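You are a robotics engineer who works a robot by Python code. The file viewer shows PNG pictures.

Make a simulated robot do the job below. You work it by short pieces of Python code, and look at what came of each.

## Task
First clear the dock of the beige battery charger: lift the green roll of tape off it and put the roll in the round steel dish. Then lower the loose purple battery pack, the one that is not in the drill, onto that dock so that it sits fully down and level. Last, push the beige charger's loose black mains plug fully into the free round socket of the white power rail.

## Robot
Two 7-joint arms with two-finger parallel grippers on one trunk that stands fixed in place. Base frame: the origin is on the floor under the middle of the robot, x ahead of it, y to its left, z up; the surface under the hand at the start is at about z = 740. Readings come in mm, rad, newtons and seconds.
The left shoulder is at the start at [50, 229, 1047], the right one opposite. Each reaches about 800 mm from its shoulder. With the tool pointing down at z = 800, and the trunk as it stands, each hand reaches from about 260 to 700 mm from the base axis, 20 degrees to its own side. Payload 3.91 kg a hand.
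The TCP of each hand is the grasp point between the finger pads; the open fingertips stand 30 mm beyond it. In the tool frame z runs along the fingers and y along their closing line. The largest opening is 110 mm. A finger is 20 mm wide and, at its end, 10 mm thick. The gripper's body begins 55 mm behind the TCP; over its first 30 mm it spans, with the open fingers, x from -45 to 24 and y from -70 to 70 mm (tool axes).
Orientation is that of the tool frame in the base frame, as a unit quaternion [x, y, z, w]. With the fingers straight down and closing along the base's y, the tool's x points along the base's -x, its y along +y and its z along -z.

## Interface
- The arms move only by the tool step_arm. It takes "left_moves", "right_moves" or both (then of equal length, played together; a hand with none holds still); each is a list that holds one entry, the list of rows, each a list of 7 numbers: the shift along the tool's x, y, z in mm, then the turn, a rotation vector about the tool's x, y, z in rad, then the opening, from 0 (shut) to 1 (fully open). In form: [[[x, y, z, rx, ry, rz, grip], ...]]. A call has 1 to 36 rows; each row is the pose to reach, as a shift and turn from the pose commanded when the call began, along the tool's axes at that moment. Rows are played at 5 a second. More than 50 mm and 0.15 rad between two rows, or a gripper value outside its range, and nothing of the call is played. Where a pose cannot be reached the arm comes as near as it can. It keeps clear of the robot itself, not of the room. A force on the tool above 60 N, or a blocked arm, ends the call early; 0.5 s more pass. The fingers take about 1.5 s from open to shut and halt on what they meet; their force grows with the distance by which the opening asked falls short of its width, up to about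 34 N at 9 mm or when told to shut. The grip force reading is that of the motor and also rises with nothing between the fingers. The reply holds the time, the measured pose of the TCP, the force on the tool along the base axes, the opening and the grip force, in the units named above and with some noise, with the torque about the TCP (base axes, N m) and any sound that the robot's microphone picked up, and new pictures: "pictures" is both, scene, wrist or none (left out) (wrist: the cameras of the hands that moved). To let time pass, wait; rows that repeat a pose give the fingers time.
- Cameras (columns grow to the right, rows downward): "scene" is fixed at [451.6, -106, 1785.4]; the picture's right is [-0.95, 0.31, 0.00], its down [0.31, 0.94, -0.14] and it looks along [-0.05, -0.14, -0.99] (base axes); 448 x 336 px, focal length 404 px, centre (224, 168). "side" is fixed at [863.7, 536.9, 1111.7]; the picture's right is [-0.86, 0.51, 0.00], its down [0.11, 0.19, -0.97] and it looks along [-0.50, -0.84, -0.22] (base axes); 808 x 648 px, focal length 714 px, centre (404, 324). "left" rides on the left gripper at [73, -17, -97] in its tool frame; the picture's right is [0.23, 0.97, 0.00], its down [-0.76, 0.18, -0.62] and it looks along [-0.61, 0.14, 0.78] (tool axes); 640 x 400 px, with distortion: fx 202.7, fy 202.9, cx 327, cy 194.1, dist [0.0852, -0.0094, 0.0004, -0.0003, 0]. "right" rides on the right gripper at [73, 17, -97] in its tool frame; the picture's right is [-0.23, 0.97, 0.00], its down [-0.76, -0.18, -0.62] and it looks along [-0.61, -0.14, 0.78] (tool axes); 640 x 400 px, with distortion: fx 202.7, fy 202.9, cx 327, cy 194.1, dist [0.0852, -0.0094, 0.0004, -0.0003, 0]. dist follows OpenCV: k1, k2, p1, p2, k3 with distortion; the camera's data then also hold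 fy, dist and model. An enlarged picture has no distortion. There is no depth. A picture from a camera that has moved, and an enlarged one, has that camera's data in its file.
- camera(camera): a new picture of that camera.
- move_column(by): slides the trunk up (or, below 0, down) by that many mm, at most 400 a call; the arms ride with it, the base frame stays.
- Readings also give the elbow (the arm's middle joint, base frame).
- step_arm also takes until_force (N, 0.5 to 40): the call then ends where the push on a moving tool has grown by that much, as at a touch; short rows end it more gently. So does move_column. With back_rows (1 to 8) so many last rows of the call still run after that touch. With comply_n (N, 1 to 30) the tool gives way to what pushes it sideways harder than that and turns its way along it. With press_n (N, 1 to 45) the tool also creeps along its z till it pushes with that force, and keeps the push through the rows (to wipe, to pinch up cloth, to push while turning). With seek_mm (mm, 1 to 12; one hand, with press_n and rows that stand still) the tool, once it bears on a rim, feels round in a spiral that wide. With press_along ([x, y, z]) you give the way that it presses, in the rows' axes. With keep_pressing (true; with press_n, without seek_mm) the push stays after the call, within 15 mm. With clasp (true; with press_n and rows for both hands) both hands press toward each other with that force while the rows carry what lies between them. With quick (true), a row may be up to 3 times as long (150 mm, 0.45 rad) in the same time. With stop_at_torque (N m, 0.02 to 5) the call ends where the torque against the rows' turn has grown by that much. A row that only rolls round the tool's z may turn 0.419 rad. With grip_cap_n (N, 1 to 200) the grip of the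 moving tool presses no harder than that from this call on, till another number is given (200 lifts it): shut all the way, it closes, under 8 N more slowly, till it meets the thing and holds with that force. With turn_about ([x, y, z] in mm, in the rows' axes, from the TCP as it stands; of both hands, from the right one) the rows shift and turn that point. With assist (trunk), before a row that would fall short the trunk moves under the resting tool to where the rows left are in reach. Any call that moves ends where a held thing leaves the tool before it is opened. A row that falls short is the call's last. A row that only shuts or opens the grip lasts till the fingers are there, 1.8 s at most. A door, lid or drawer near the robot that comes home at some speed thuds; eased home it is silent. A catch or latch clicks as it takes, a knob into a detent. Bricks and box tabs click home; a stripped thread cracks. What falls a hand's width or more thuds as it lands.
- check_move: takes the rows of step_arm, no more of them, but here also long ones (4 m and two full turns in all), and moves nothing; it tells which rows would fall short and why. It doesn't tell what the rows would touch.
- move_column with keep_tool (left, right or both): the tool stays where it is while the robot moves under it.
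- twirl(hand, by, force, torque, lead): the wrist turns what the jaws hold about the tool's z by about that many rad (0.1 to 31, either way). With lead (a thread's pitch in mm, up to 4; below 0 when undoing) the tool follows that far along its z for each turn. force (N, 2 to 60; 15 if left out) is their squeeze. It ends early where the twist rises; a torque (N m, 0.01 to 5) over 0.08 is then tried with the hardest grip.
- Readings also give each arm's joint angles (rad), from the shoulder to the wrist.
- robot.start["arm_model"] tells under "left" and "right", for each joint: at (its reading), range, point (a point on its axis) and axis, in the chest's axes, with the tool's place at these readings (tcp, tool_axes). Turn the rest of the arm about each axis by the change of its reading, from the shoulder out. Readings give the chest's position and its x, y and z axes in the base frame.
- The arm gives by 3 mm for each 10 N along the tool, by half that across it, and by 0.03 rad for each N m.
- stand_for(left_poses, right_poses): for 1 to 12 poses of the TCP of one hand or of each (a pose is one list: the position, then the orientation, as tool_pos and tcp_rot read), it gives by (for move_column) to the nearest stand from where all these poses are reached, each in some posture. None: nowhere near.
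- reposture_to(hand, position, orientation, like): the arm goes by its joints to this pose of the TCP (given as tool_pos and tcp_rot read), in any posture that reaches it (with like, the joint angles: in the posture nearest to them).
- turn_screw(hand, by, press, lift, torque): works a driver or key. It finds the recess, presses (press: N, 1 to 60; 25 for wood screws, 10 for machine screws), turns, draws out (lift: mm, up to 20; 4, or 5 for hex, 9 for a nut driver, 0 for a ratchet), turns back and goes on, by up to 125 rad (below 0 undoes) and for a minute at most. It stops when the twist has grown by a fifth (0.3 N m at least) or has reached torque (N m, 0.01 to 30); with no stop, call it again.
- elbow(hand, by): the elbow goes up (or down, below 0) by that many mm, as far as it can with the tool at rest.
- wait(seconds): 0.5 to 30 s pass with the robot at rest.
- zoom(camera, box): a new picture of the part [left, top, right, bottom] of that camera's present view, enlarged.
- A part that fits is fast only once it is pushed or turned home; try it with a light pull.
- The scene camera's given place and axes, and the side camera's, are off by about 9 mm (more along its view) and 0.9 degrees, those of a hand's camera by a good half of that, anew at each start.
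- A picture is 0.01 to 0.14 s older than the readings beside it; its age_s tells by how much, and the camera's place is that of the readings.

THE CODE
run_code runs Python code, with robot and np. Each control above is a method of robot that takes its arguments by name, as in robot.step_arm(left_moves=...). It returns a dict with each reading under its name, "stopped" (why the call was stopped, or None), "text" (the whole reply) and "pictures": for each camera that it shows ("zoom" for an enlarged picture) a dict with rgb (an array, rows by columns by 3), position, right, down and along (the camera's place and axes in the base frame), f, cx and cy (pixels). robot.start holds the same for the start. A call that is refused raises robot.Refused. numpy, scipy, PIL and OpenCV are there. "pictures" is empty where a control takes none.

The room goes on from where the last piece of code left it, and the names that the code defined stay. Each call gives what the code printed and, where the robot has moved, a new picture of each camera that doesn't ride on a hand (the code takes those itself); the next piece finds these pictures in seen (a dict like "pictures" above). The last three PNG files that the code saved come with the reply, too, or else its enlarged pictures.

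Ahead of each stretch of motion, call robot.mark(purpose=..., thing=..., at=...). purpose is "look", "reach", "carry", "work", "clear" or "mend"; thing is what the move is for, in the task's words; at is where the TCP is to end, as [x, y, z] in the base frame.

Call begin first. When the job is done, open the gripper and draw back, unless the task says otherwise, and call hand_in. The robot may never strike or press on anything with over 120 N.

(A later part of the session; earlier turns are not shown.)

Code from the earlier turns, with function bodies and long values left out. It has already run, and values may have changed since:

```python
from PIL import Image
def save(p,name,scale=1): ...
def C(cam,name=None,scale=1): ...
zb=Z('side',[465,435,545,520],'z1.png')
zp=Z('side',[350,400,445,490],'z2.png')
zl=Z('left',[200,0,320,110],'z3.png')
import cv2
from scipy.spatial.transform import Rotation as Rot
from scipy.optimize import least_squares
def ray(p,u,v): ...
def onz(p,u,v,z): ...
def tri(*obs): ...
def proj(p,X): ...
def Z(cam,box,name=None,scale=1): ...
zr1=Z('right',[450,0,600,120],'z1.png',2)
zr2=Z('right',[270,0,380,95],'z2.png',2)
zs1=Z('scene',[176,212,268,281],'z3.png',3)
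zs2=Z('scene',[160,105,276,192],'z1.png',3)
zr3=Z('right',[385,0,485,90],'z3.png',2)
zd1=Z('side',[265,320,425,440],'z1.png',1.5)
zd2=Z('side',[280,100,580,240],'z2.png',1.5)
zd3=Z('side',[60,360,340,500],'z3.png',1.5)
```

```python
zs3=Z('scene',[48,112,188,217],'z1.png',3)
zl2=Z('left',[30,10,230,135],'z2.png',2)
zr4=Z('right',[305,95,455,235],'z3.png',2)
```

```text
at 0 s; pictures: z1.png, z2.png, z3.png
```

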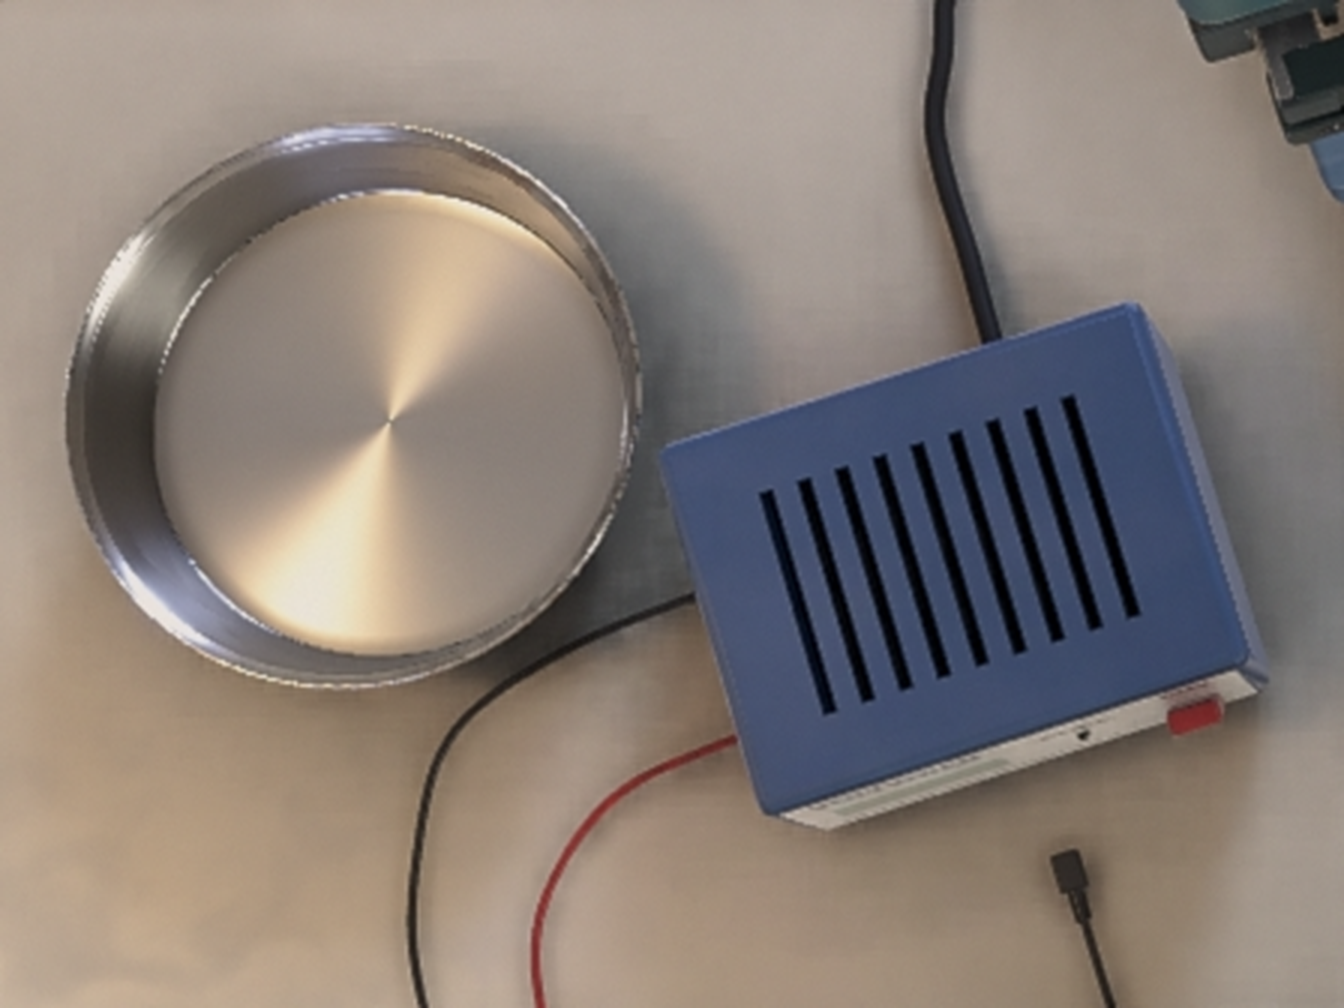

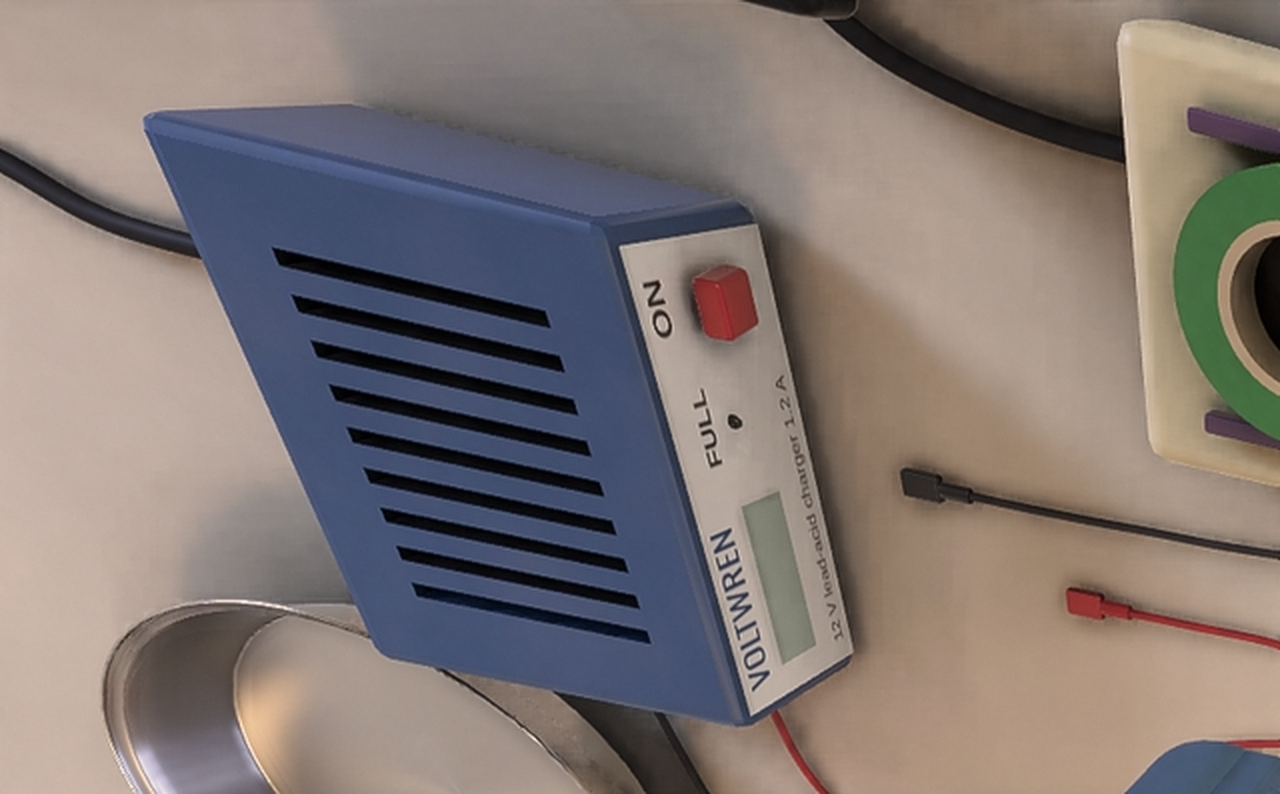

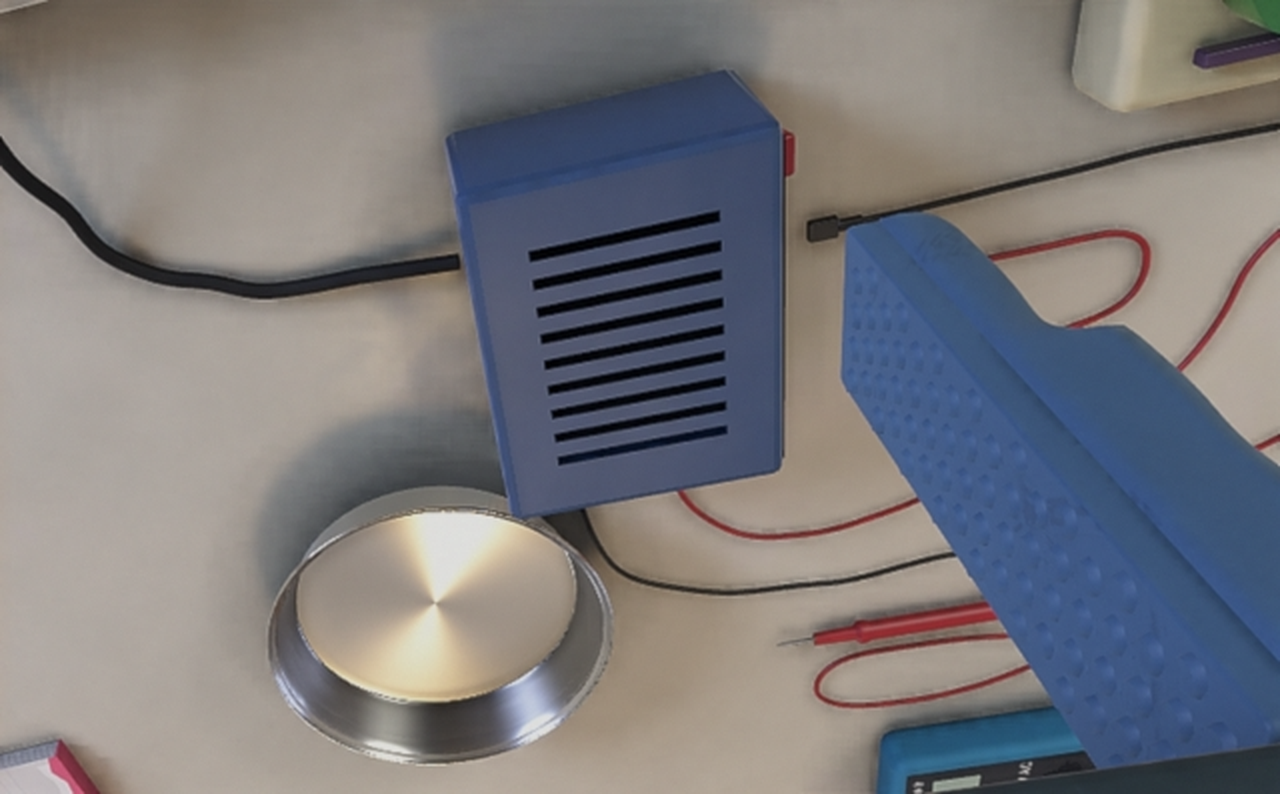

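```python
zlf1=Z('left',[185,115,285,185],'z1.png',2)
zlf2=Z('left',[375,150,475,220],'z2.png',2)
zd4=Z('side',[335,425,475,540],'z3.png',1.5)
```

```text
at 0 s; pictures: z1.png, z2.png, z3.png
```

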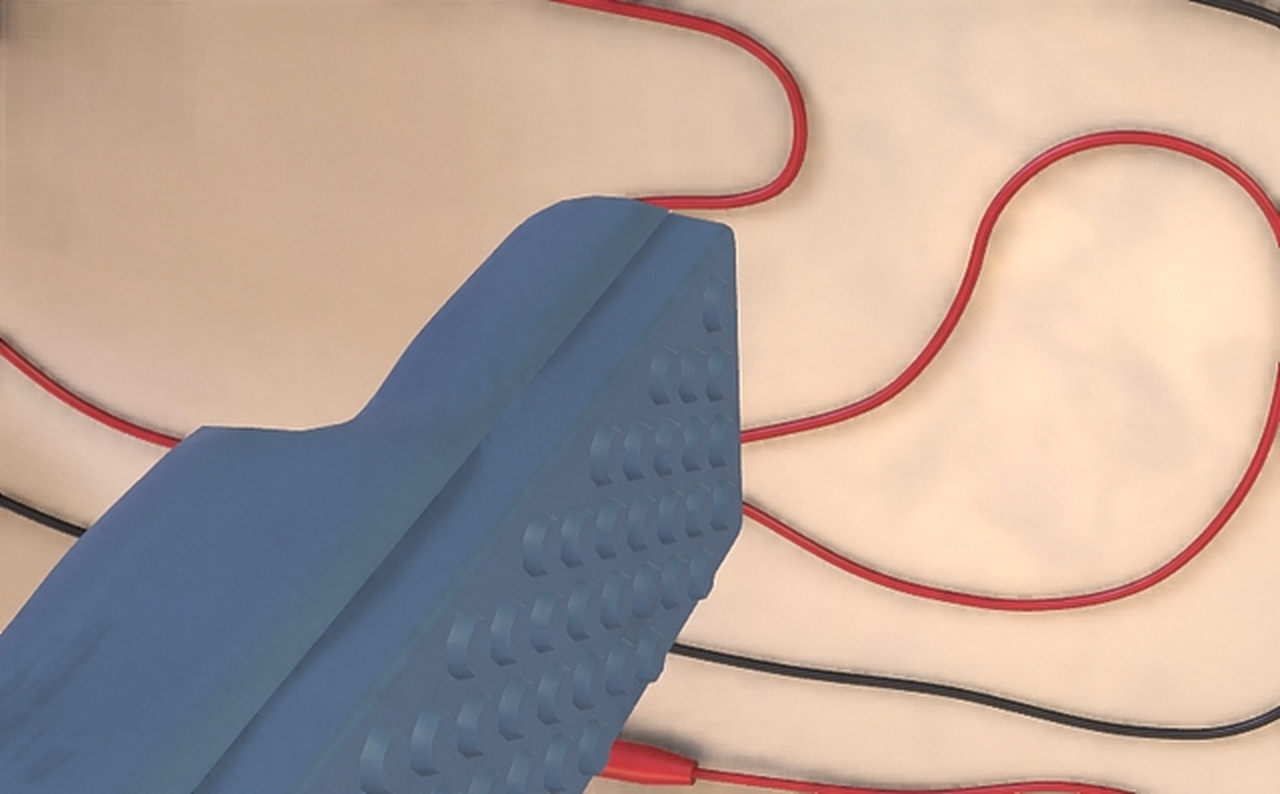

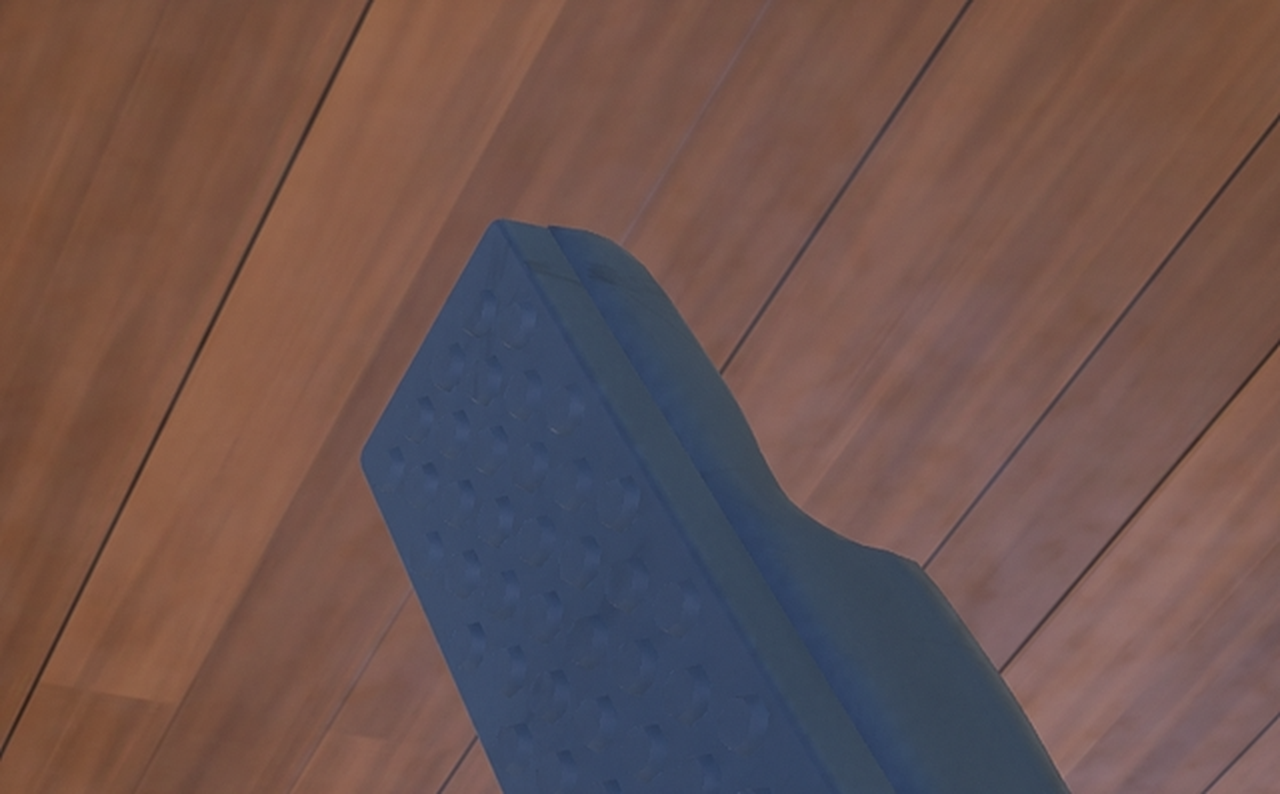

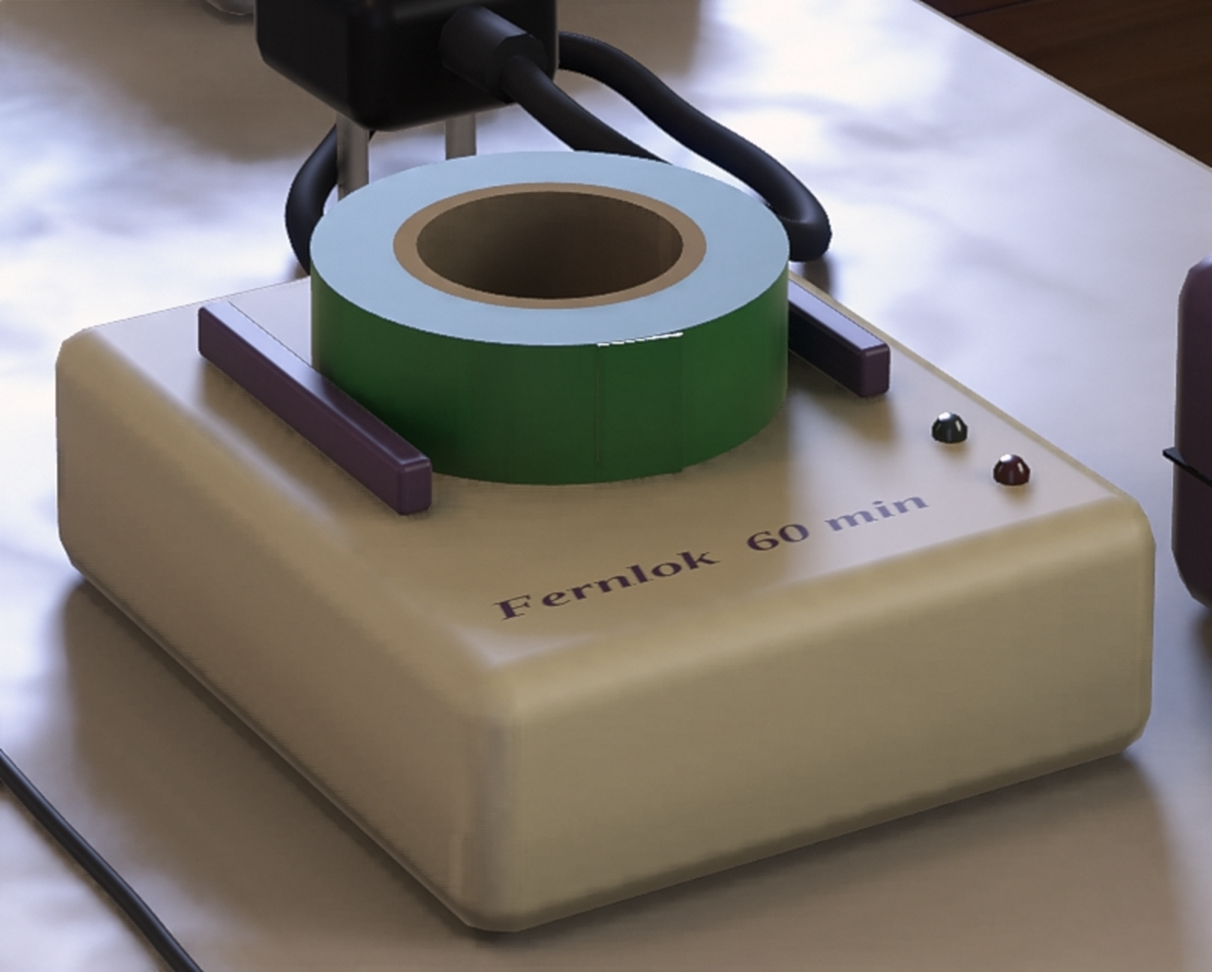

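```python
zrf1=Z('right',[195,150,295,220],'z1.png',2)
zrf2=Z('right',[385,115,485,185],'z2.png',2)
zs4=Z('scene',[185,275,265,335],'z3.png',3)
```

```text
at 0 s; pictures: z1.png, z2.png, z3.png
```

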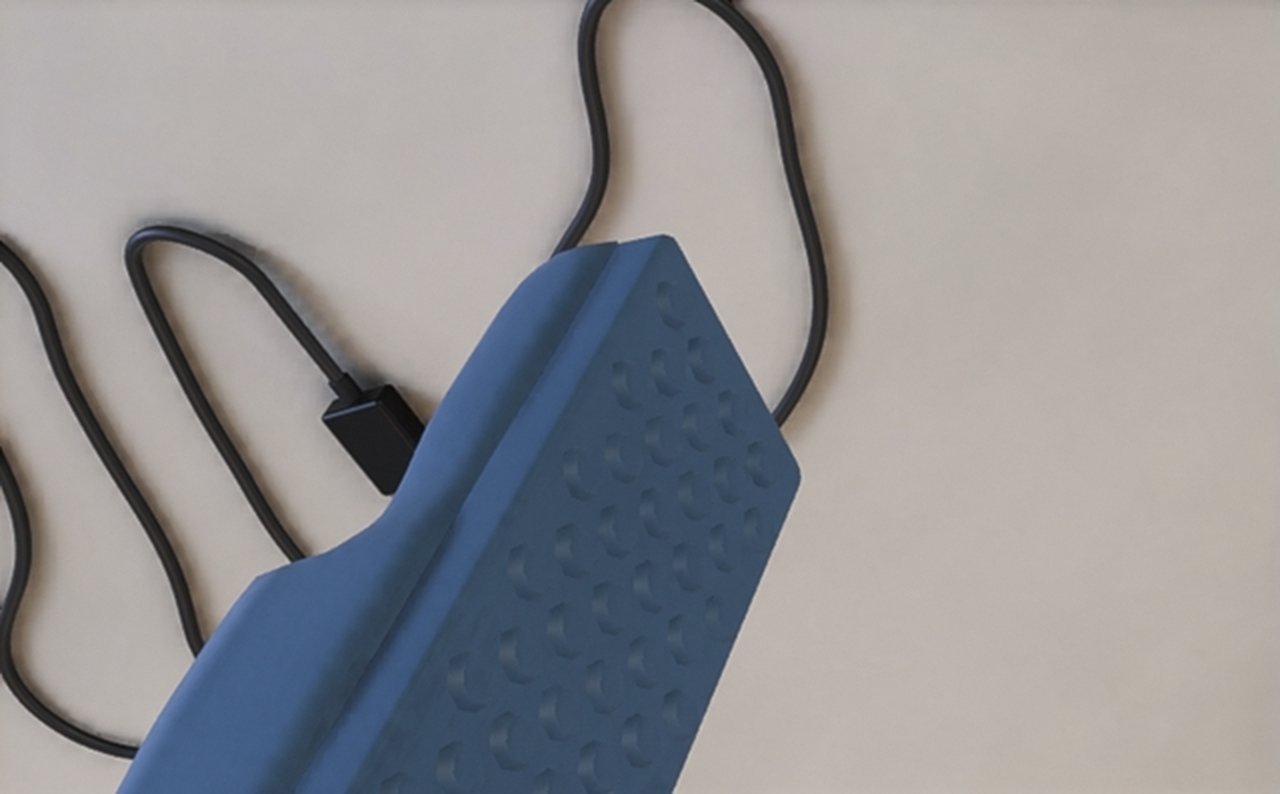

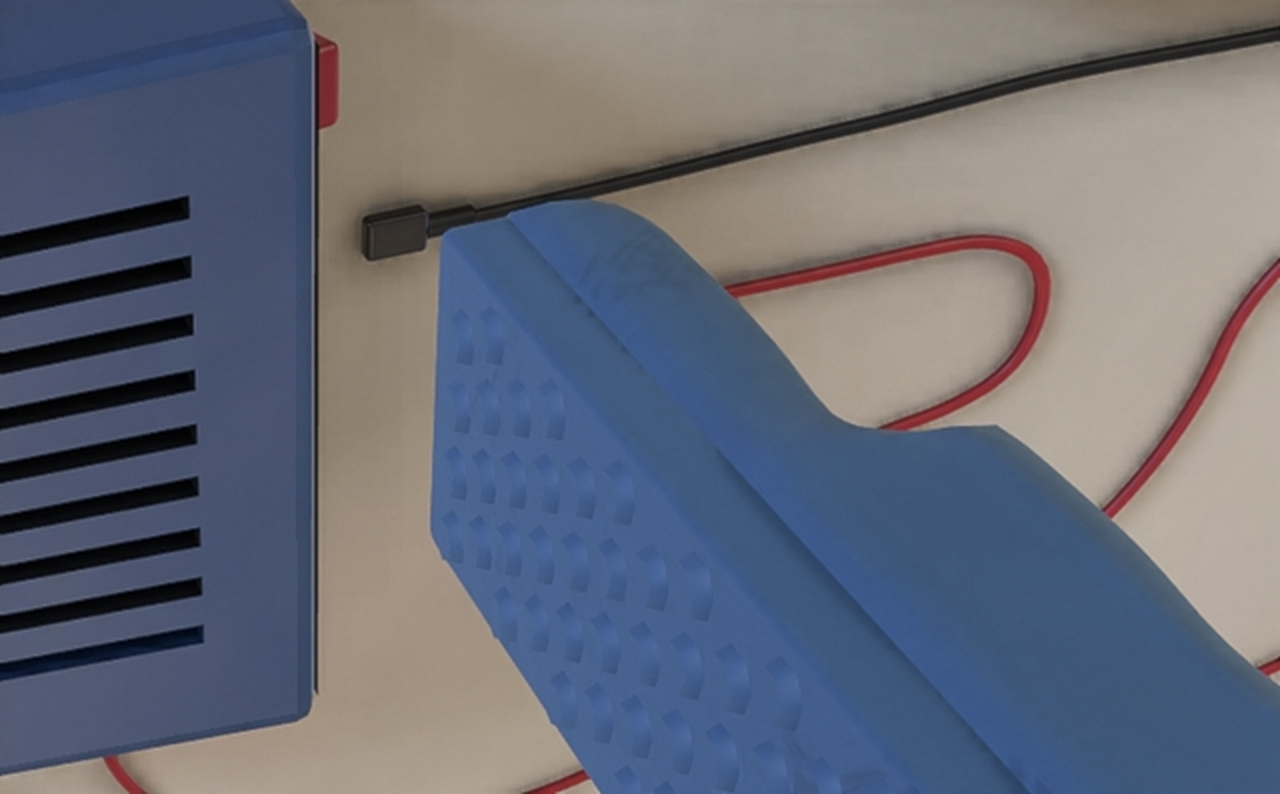

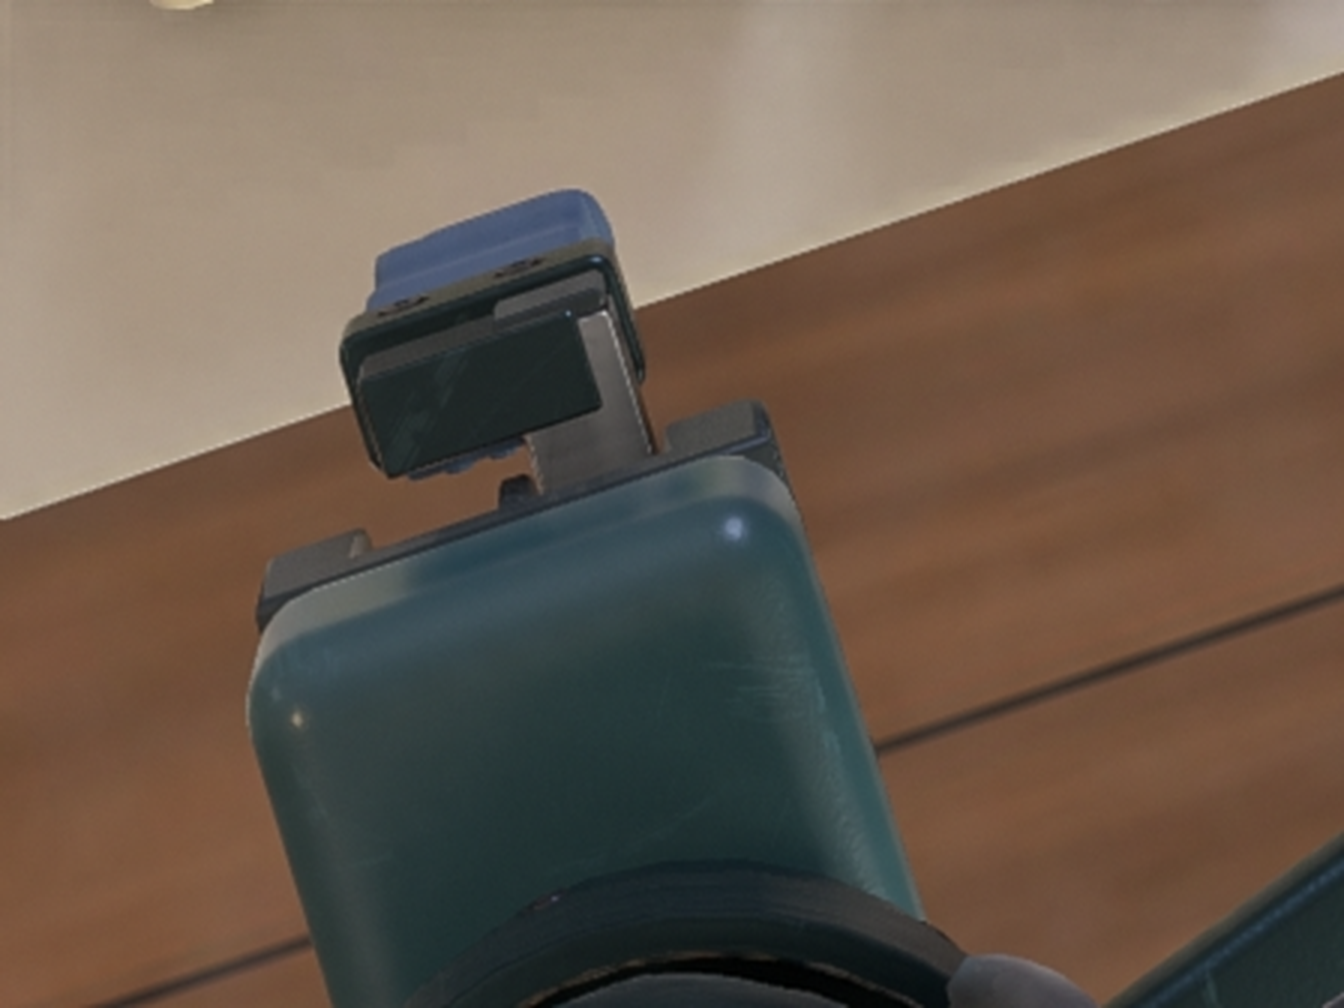

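```python
OBS=[]  # (cam,pic,name,u,v,sigma_px_displayed/scale)
def add(cam,p,s,sig=1.5,**pts):
    for n,(u,v) in pts.items(): OBS.append((cam,p,n,u/s,v/s,sig/s))
add('scene',zs1,3,2,Lg=(695,606),Lr=(721,688),c1=(383,441),c2=(446,421),b1=(1072,619),b2=(1136,598),p1=(964,524),p2=(1038,759),p3=(1245,691),p4=(1170,458),tape=(413,447))
add('left',zl,2,Lg=(743,298),Lr=(808,316),c1=(546,466),c2=(545,411),p1=(745,15),p2=(952,75),tape=(529,450))
add('right',zr1,2,Lg=(827,240),Lr=(901,222),tape=(634,483))
add('side',zd4,1.5,2,Lg=(949,431),Lr=(1011,473),tape=(549,244))
add('side',zb,1,2,b1=(371,181),b2=(432,166),p1=(220,153),p2=(387,251),p3=(586,199),p4=(415,106))
add('scene',zs3,3,2,sA=(1068,397),sB=(1133,616),sC=(766,492),sD=(830,713),full=(1083,735),spade=(1068,871),dish=(390,420))
add('left',zl2,2,sA=(276,257),sB=(548,319),sC=(414,590),sD=(649,637),full=(735,422),spade=(921,485))
add('right',zr4,2,sA=(530,257),sB=(719,216),sC=(559,461),sD=(727,429),spade=(822,229),dish=(435,602))
add('right',zrf2,2,sB=(189,207),sD=(203,634))
add('side',zd3,1.5,sA=(971,319),sB=(1038,372),sC=(715,361),sD=(775,420),full=(993,497),spade=(976,652))
add('side',zd1,1.5,2,sA=(143,571),sB=(268,667),full=(186,885),tabc=(1046,795))
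add('scene',zs2,3,2,h1=(557,210),h2=(640,184),tabs=(706,551),tabc=(783,549))
add('right',zr2,2,h1=(585,435),h2=(555,295),tabs=(1001,231),tabc=(1013,97))
KNOWN={}
def toolpose(r,h): return np.array(r[h+'_tool_pos'],float),Rot.from_quat(r[h+'_tcp_rot']).as_matrix()
for h in('left','right'):
    t,R=toolpose(robot.start,h)
    for sx,nx in((1,'p'),(-1,'m')):
        for sy,ny in((1,'p'),(-1,'m')):
            KNOWN[f'{h[0]}f{nx}{ny}']=t+R@np.array([10*sx,55*sy,30])
add('left',zlf1,2,6,lfpm=(734,226),lfmm=(743,528)); add('left',zlf2,2,6,lfpp=(497,217),lfmp=(359,459))
add('right',zrf1,2,6,rfpm=(669,233),rfmm=(803,475)); add('right',zrf2,2,6,rfpp=(441,231),rfmp=(430,535))
add('side',zd2,1.5,3,lfmm=(659,617),lfpm=(728,614),lfmp=(977,650),rfmm=(121,657),rfpm=(170,656),rfmp=(258,681))
CAMS=['scene','side','left','right']
COR={c:np.zeros(6) for c in CAMS}
def fix(cam,p,c=None):
    c=COR[cam] if c is None else c
    M=np.stack([p['right'],p['down'],p['along']],1).astype(float)
    U,_,Vt=np.linalg.svd(M);M=U@Vt
    M2=M@Rot.from_rotvec(c[3:]).as_matrix()
    q=dict(p);q['position']=np.array(p['position'])+M@c[:3];q['right'],q['down'],q['along']=M2.T
    return q
PTS={}
def BA(verbose=True,extra=None):
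    names=sorted({o[2] for o in OBS if o[2] not in KNOWN})
    X0=[]
    for n in names:
        if n in PTS: X0.append(PTS[n])
        else: X0.append(tri(*[(fix(o[0],o[1]),o[3],o[4]) for o in OBS if o[2]==n])[0])
    x0=np.concatenate([COR[c] for c in CAMS]+X0)
    sg={'scene':[6,6,10]+[.01]*3,'side':[6,6,10]+[.01]*3,'left':[3,3,5]+[.006]*3,'right':[3,3,5]+[.006]*3}
    def res(x):
        cs={c:x[6*i:6*i+6] for i,c in enumerate(CAMS)}
        P=dict(KNOWN);P.update({n:x[24+3*i:27+3*i] for i,n in enumerate(names)})
        r=[];cache={}
        for cam,p,n,u,v,s in OBS:
            if id(p) not in cache: cache[id(p)]=fix(cam,p,cs[cam])
            r+=list((proj(cache[id(p)],P[n])-[u,v])/s)
        for c in CAMS: r+=list(cs[c]/np.array(sg[c]))
        # level faces
        for grp in(['sA','sB','sC','sD'],['Lg','Lr'],['h1','h2'],['p1','p2','p3','p4']):
            zs=np.array([P[g][2] for g in grp]); r+=list((zs-zs.mean())/0.2)
        if extra: r+=extra(P)
        return np.array(r)
    s=least_squares(res,x0,loss='soft_l1',x_scale='jac')
    x=s.x
    for i,c in enumerate(CAMS): COR[c]=x[6*i:6*i+6]
    for i,n in enumerate(names): PTS[n]=x[24+3*i:27+3*i]
    cov=np.linalg.pinv(s.jac.T@s.jac);sd=np.sqrt(np.diag(cov))
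    if verbose:
        for i,c in enumerate(CAMS): print(c,COR[c][:3],np.degrees(COR[c][3:]),'sd',sd[6*i:6*i+3])
        for i,n in enumerate(names): print(n,PTS[n],sd[24+3*i:27+3*i])
        r=res(x)
        for i,o in enumerate(OBS):
            if np.hypot(*r[2*i:2*i+2])>2: print('resid',o[0],o[2],r[2*i:2*i+2])
BA()
```

```text
scene [ 1.77 -5.87  7.46] [-0.01  0.15 -0.43] sd [4.26 5.16 1.54]
side [-0.83  2.45 -4.57] [-0.15 -0.24 -0.33] sd [1.81 1.61 2.28]
left [-0.41 -0.07  7.77] [-0.32 -0.57  0.17] sd [0.38 0.62 0.51]
right [-3.89 -1.9   7.25] [0.08 0.35 0.03] sd [0.45 0.58 0.51]
Lg [464.67 -50.54 775.72] [1.03 0.58 1.06]
Lr [464.71 -36.44 775.76] [1.04 0.6  1.07]
b1 [406.14 -30.34 790.58] [1.03 0.67 1.11]
b2 [395.06 -30.31 790.48] [1.03 0.68 1.13]
c1 [506.1  -92.38 775.63] [1.05 0.61 1.71]
c2 [495.07 -92.28 776.32] [1.03 0.61 1.72]
dish [ 720.23 -391.09  752.01] [1.51 1.2  2.51]
full [ 564.72 -249.59  776.46] [0.99 0.72 1.02]
h1 [ 402.61 -370.84  784.89] [0.91 0.66 2.3 ]
h2 [ 383.62 -370.86  784.89] [0.91 0.66 2.31]
p1 [418.41 -50.18 790.11] [0.99 0.61 1.09]
p2 [418.6  -10.65 790.2 ] [1.01 0.63 1.1 ]
p3 [382.84 -10.68 790.16] [1.06 0.7  1.1 ]
p4 [382.54 -49.96 790.06] [1.03 0.68 1.1 ]
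sA [ 540.29 -330.26  803.22] [0.92 0.68 0.93]
sB [ 540.67 -271.06  803.22] [0.87 0.54 0.92]
sC [ 620.48 -330.42  803.23] [0.99 0.76 0.95]
sD [ 620.7  -271.01  803.18] [0.99 0.63 0.95]
spade [ 582.41 -220.56  743.81] [1.11 0.71 1.19]
tabc [ 376.11 -291.21  742.76] [1.02 0.63 1.21]
tabs [ 393.17 -295.69  746.83] [1.01 0.67 2.08]
tape [500.35 -90.39 794.15] [0.98 0.55 0.96]
resid side sA [-1.9  -0.79]
at 0 s; pictures: none, as the robot has not moved
```

```python
S=fix('scene',zs1)
def oz(cam,p,s,u,v,z): return onz(fix(cam,p),u/s,v/s,z)
print('tape',[oz('scene',zs1,3,*q,794) for q in[(225,447),(602,447),(413,257),(413,638)]])
print('rails',[oz('scene',zs1,3,*q,781.5) for q in[(157,339),(184,331),(254,661),(281,653),(544,212),(570,204),(644,533),(670,525)]])
print('batt',[oz('scene',zs1,3,*q,785) for q in[(1050,432),(1150,768),(925,570),(1222,480),(928,660),(1272,555)]])
print('dish rim',[oz('scene',zs3,3,*q,772) for q in[(66,410),(642,400),(355,123),(350,688)]])
print('dish rim side',[oz('side',zd3,1.5,*q,772) for q in[(56,462),(590,404),(390,342),(270,523)]])
print('dish floor',[oz('scene',zs3,3,*q,745) for q in[(390,420),(155,420),(622,420),(390,192),(385,655)]])
print('dish floor r',[oz('right',zr4,2,*q,745) for q in[(435,602)]])
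zs5=Z('scene',[180,163,255,220],None)
def box_edges(c,d,yaw=0):
    R=Rot.from_euler('z',yaw).as_matrix();E=[]
    V={(i,j,k):np.array(c)+R@(np.array([i,j,k])*np.array(d)/2) for i in(-1,1) for j in(-1,1) for k in(-1,1)}
    for a in V:
        for b in V:
            if a<b and sum(x!=y for x,y in zip(a,b))==1: E.append((V[a],V[b]))
    return E
def circ(c,r,n=48):
    P=[np.array(c)+r*np.array([np.cos(a),np.sin(a),0]) for a in np.linspace(0,2*np.pi,n+1)]
    return list(zip(P[:-1],P[1:]))
def overlay(cam,p,E,name,s=2,gamma=1.0):
    q=fix(cam,p)
    im=(255*(np.asarray(p['rgb'])/255.)**gamma).astype(np.uint8)
    im=cv2.resize(im,None,fx=s,fy=s,interpolation=cv2.INTER_CUBIC)
    for a,b in E:
        A=(proj(q,a)*s-0.5)*16;B=(proj(q,b)*s-0.5)*16
        cv2.line(im,tuple(int(x) for x in A),tuple(int(x) for x in B),(255,40,40),1,cv2.LINE_AA,4)
    Image.fromarray(im).save(name)
print('plug top',tri((fix('side',zp),287,137),(fix('right',zr3),528/2,517/2),(fix('scene',zs2),558/3,917/3)))
E=box_edges([442,-222,771],[34,38,24])
overlay('scene',zs5,E,'z1.png',3,0.6);overlay('side',zp,E,'z2.png',1.5,0.6);overlay('right',zr3,E,'z3.png',2,0.6)
```

```text
tape [array([530.02, -99.8 , 794.  ]), array([471.08, -80.73, 794.  ]), array([ 491.34, -119.73,  794.  ]), array([509.89, -60.97, 794.  ])]
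rails [array([ 536.6 , -120.07,  781.5 ]), array([ 531.92, -119.94,  781.5 ]), array([536.84, -64.87, 781.5 ]), array([532.2 , -64.74, 781.5 ]), array([ 468.8 , -120.19,  781.5 ]), array([ 464.25, -120.11,  781.5 ]), array([469.03, -64.81, 781.5 ]), array([464.52, -64.72, 781.5 ])]
batt [array([399.81, -59.9 , 785.  ]), array([401.34,  -3.16, 785.  ]), array([426.58, -44.94, 785.  ]), array([375.14, -43.68, 785.  ]), array([430.67, -30.95, 785.  ]), array([371.17, -29.57, 785.  ])]
dish rim [array([ 795.45, -414.75,  772.  ]), array([ 650.45, -370.78,  772.  ]), array([ 702.87, -466.48,  772.  ]), array([ 743.48, -320.62,  772.  ])]
dish rim side [array([ 793.01, -426.  ,  772.  ]), array([ 641.71, -397.28,  772.  ]), array([ 683.75, -490.37,  772.  ]), array([ 746.13, -344.2 ,  772.  ])]
dish floor [array([ 722.18, -393.34,  745.  ]), array([ 782.59, -412.83,  745.  ]), array([ 662.51, -374.09,  745.  ]), array([ 705.66, -454.37,  745.  ]), array([ 740.18, -331.93,  745.  ])]
dish floor r [array([ 725.95, -391.16,  745.  ])]
plug top (array([ 448.61, -223.75,  780.82]), [0.3, 0.8, 0.7])
at 0 s; pictures: z1.png, z2.png, z3.png
```

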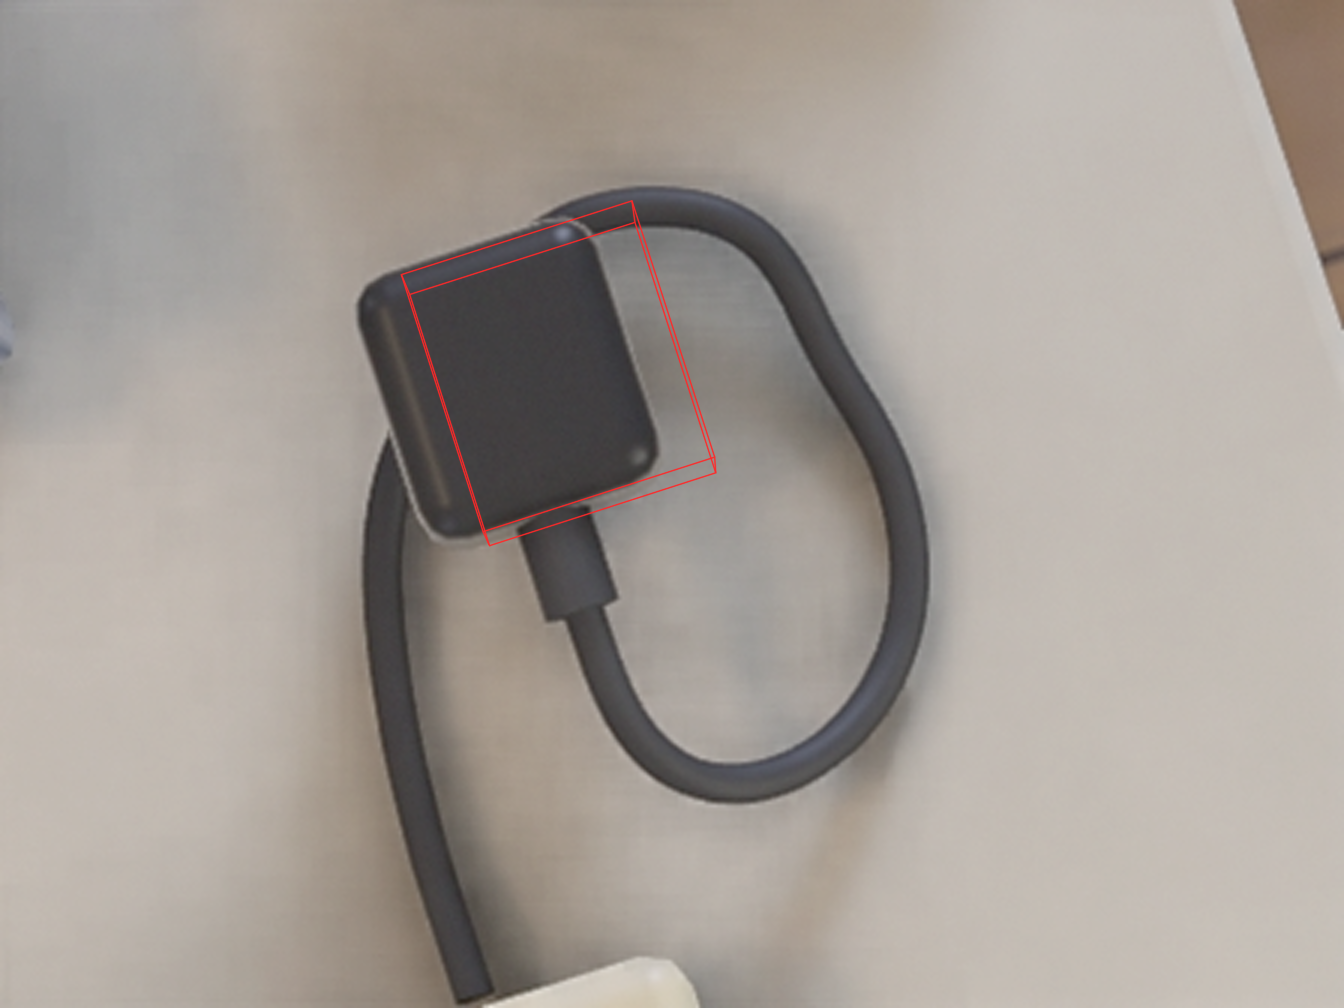

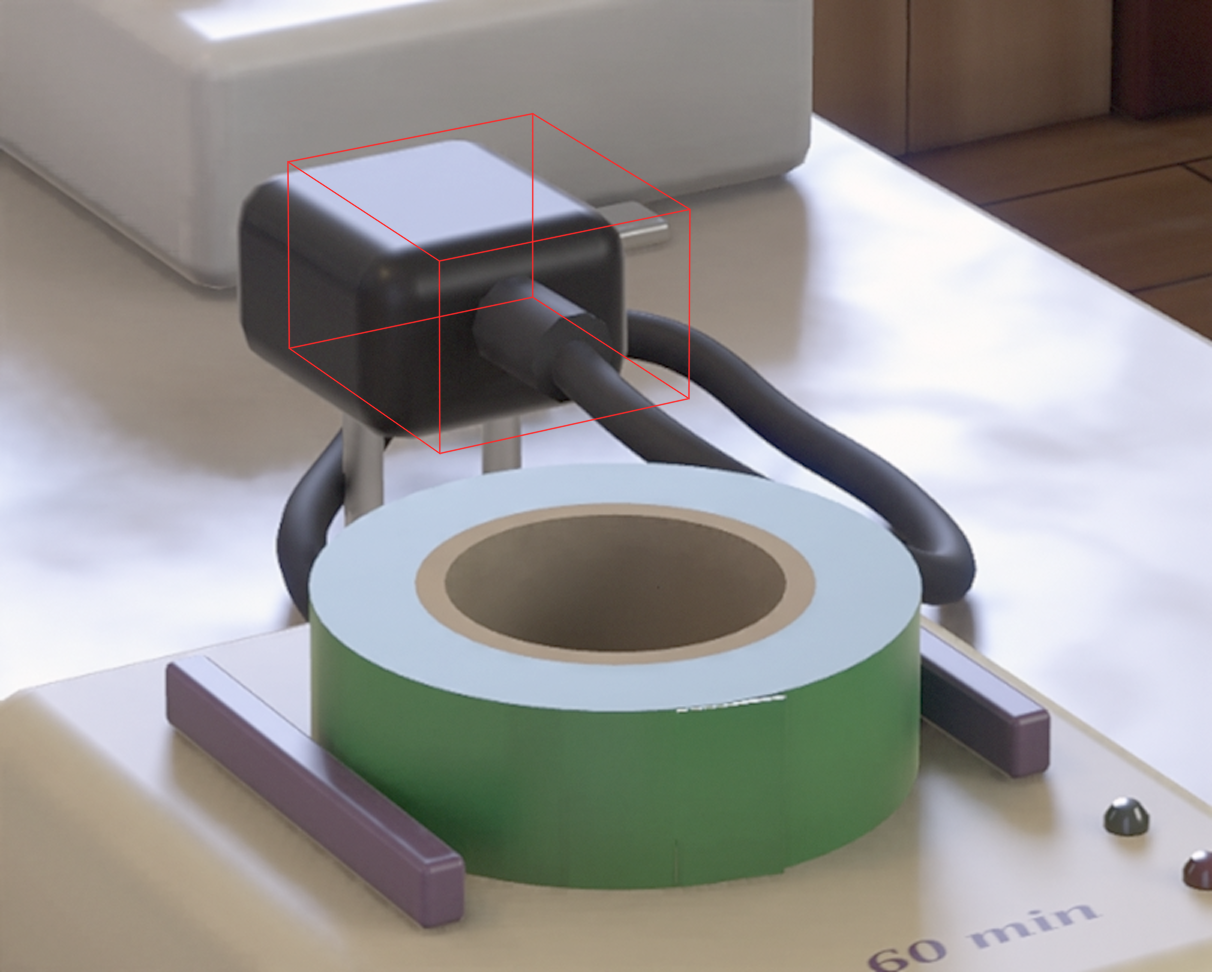

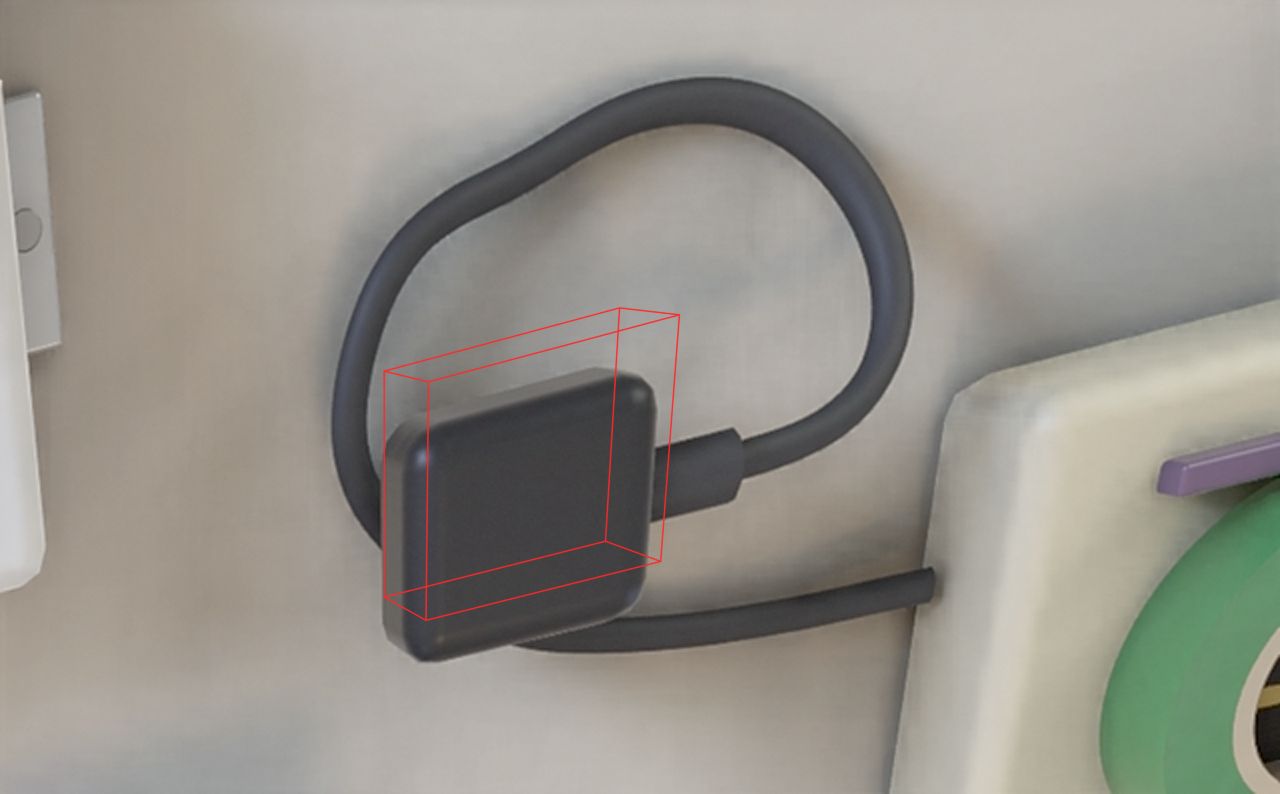

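```python
PL=np.array([448.9,-223.3,770.3])
E=box_edges(PL,[36,38,23])
for sx in(-1,1):
    E+=[(PL+[9.5*sx,0,-11.5],PL+[9.5*sx,0,-30.5])]
overlay('scene',zs5,E,'a.png',2,0.6);overlay('side',zp,E,'b.png',1,0.6);overlay('right',zr3,E,'c.png',1.5,0.6)
def mont(names,out):
    ims=[Image.open(n) for n in names];W=sum(i.width for i in ims);H=max(i.height for i in ims)
    M=Image.new('RGB',(W,H));x=0
    for i in ims: M.paste(i,(x,0));x+=i.width
    M.save(out)
mont(['a.png','b.png'],'z1.png')
BT=np.array([400.6,-30.3,765])
E=box_edges(BT,[52,56,50])
overlay('scene',zs1,E,'a.png',2,0.8);overlay('side',zb,E,'b.png',1,0.8);mont(['a.png','b.png'],'z2.png')
E=circ([721,-392,780],75)+circ([720.5,-391.5,751],62)+circ([720.5,-391.5,740],50)
overlay('scene',zs3,E,'a.png',2,0.8);overlay('side',zd3,E,'b.png',1,0.6);mont(['a.png','b.png'],'z3.png')
import os
for n in 'abc': os.remove(n+'.png')
```

```text
at 0 s; pictures: z1.png, z2.png, z3.png
```

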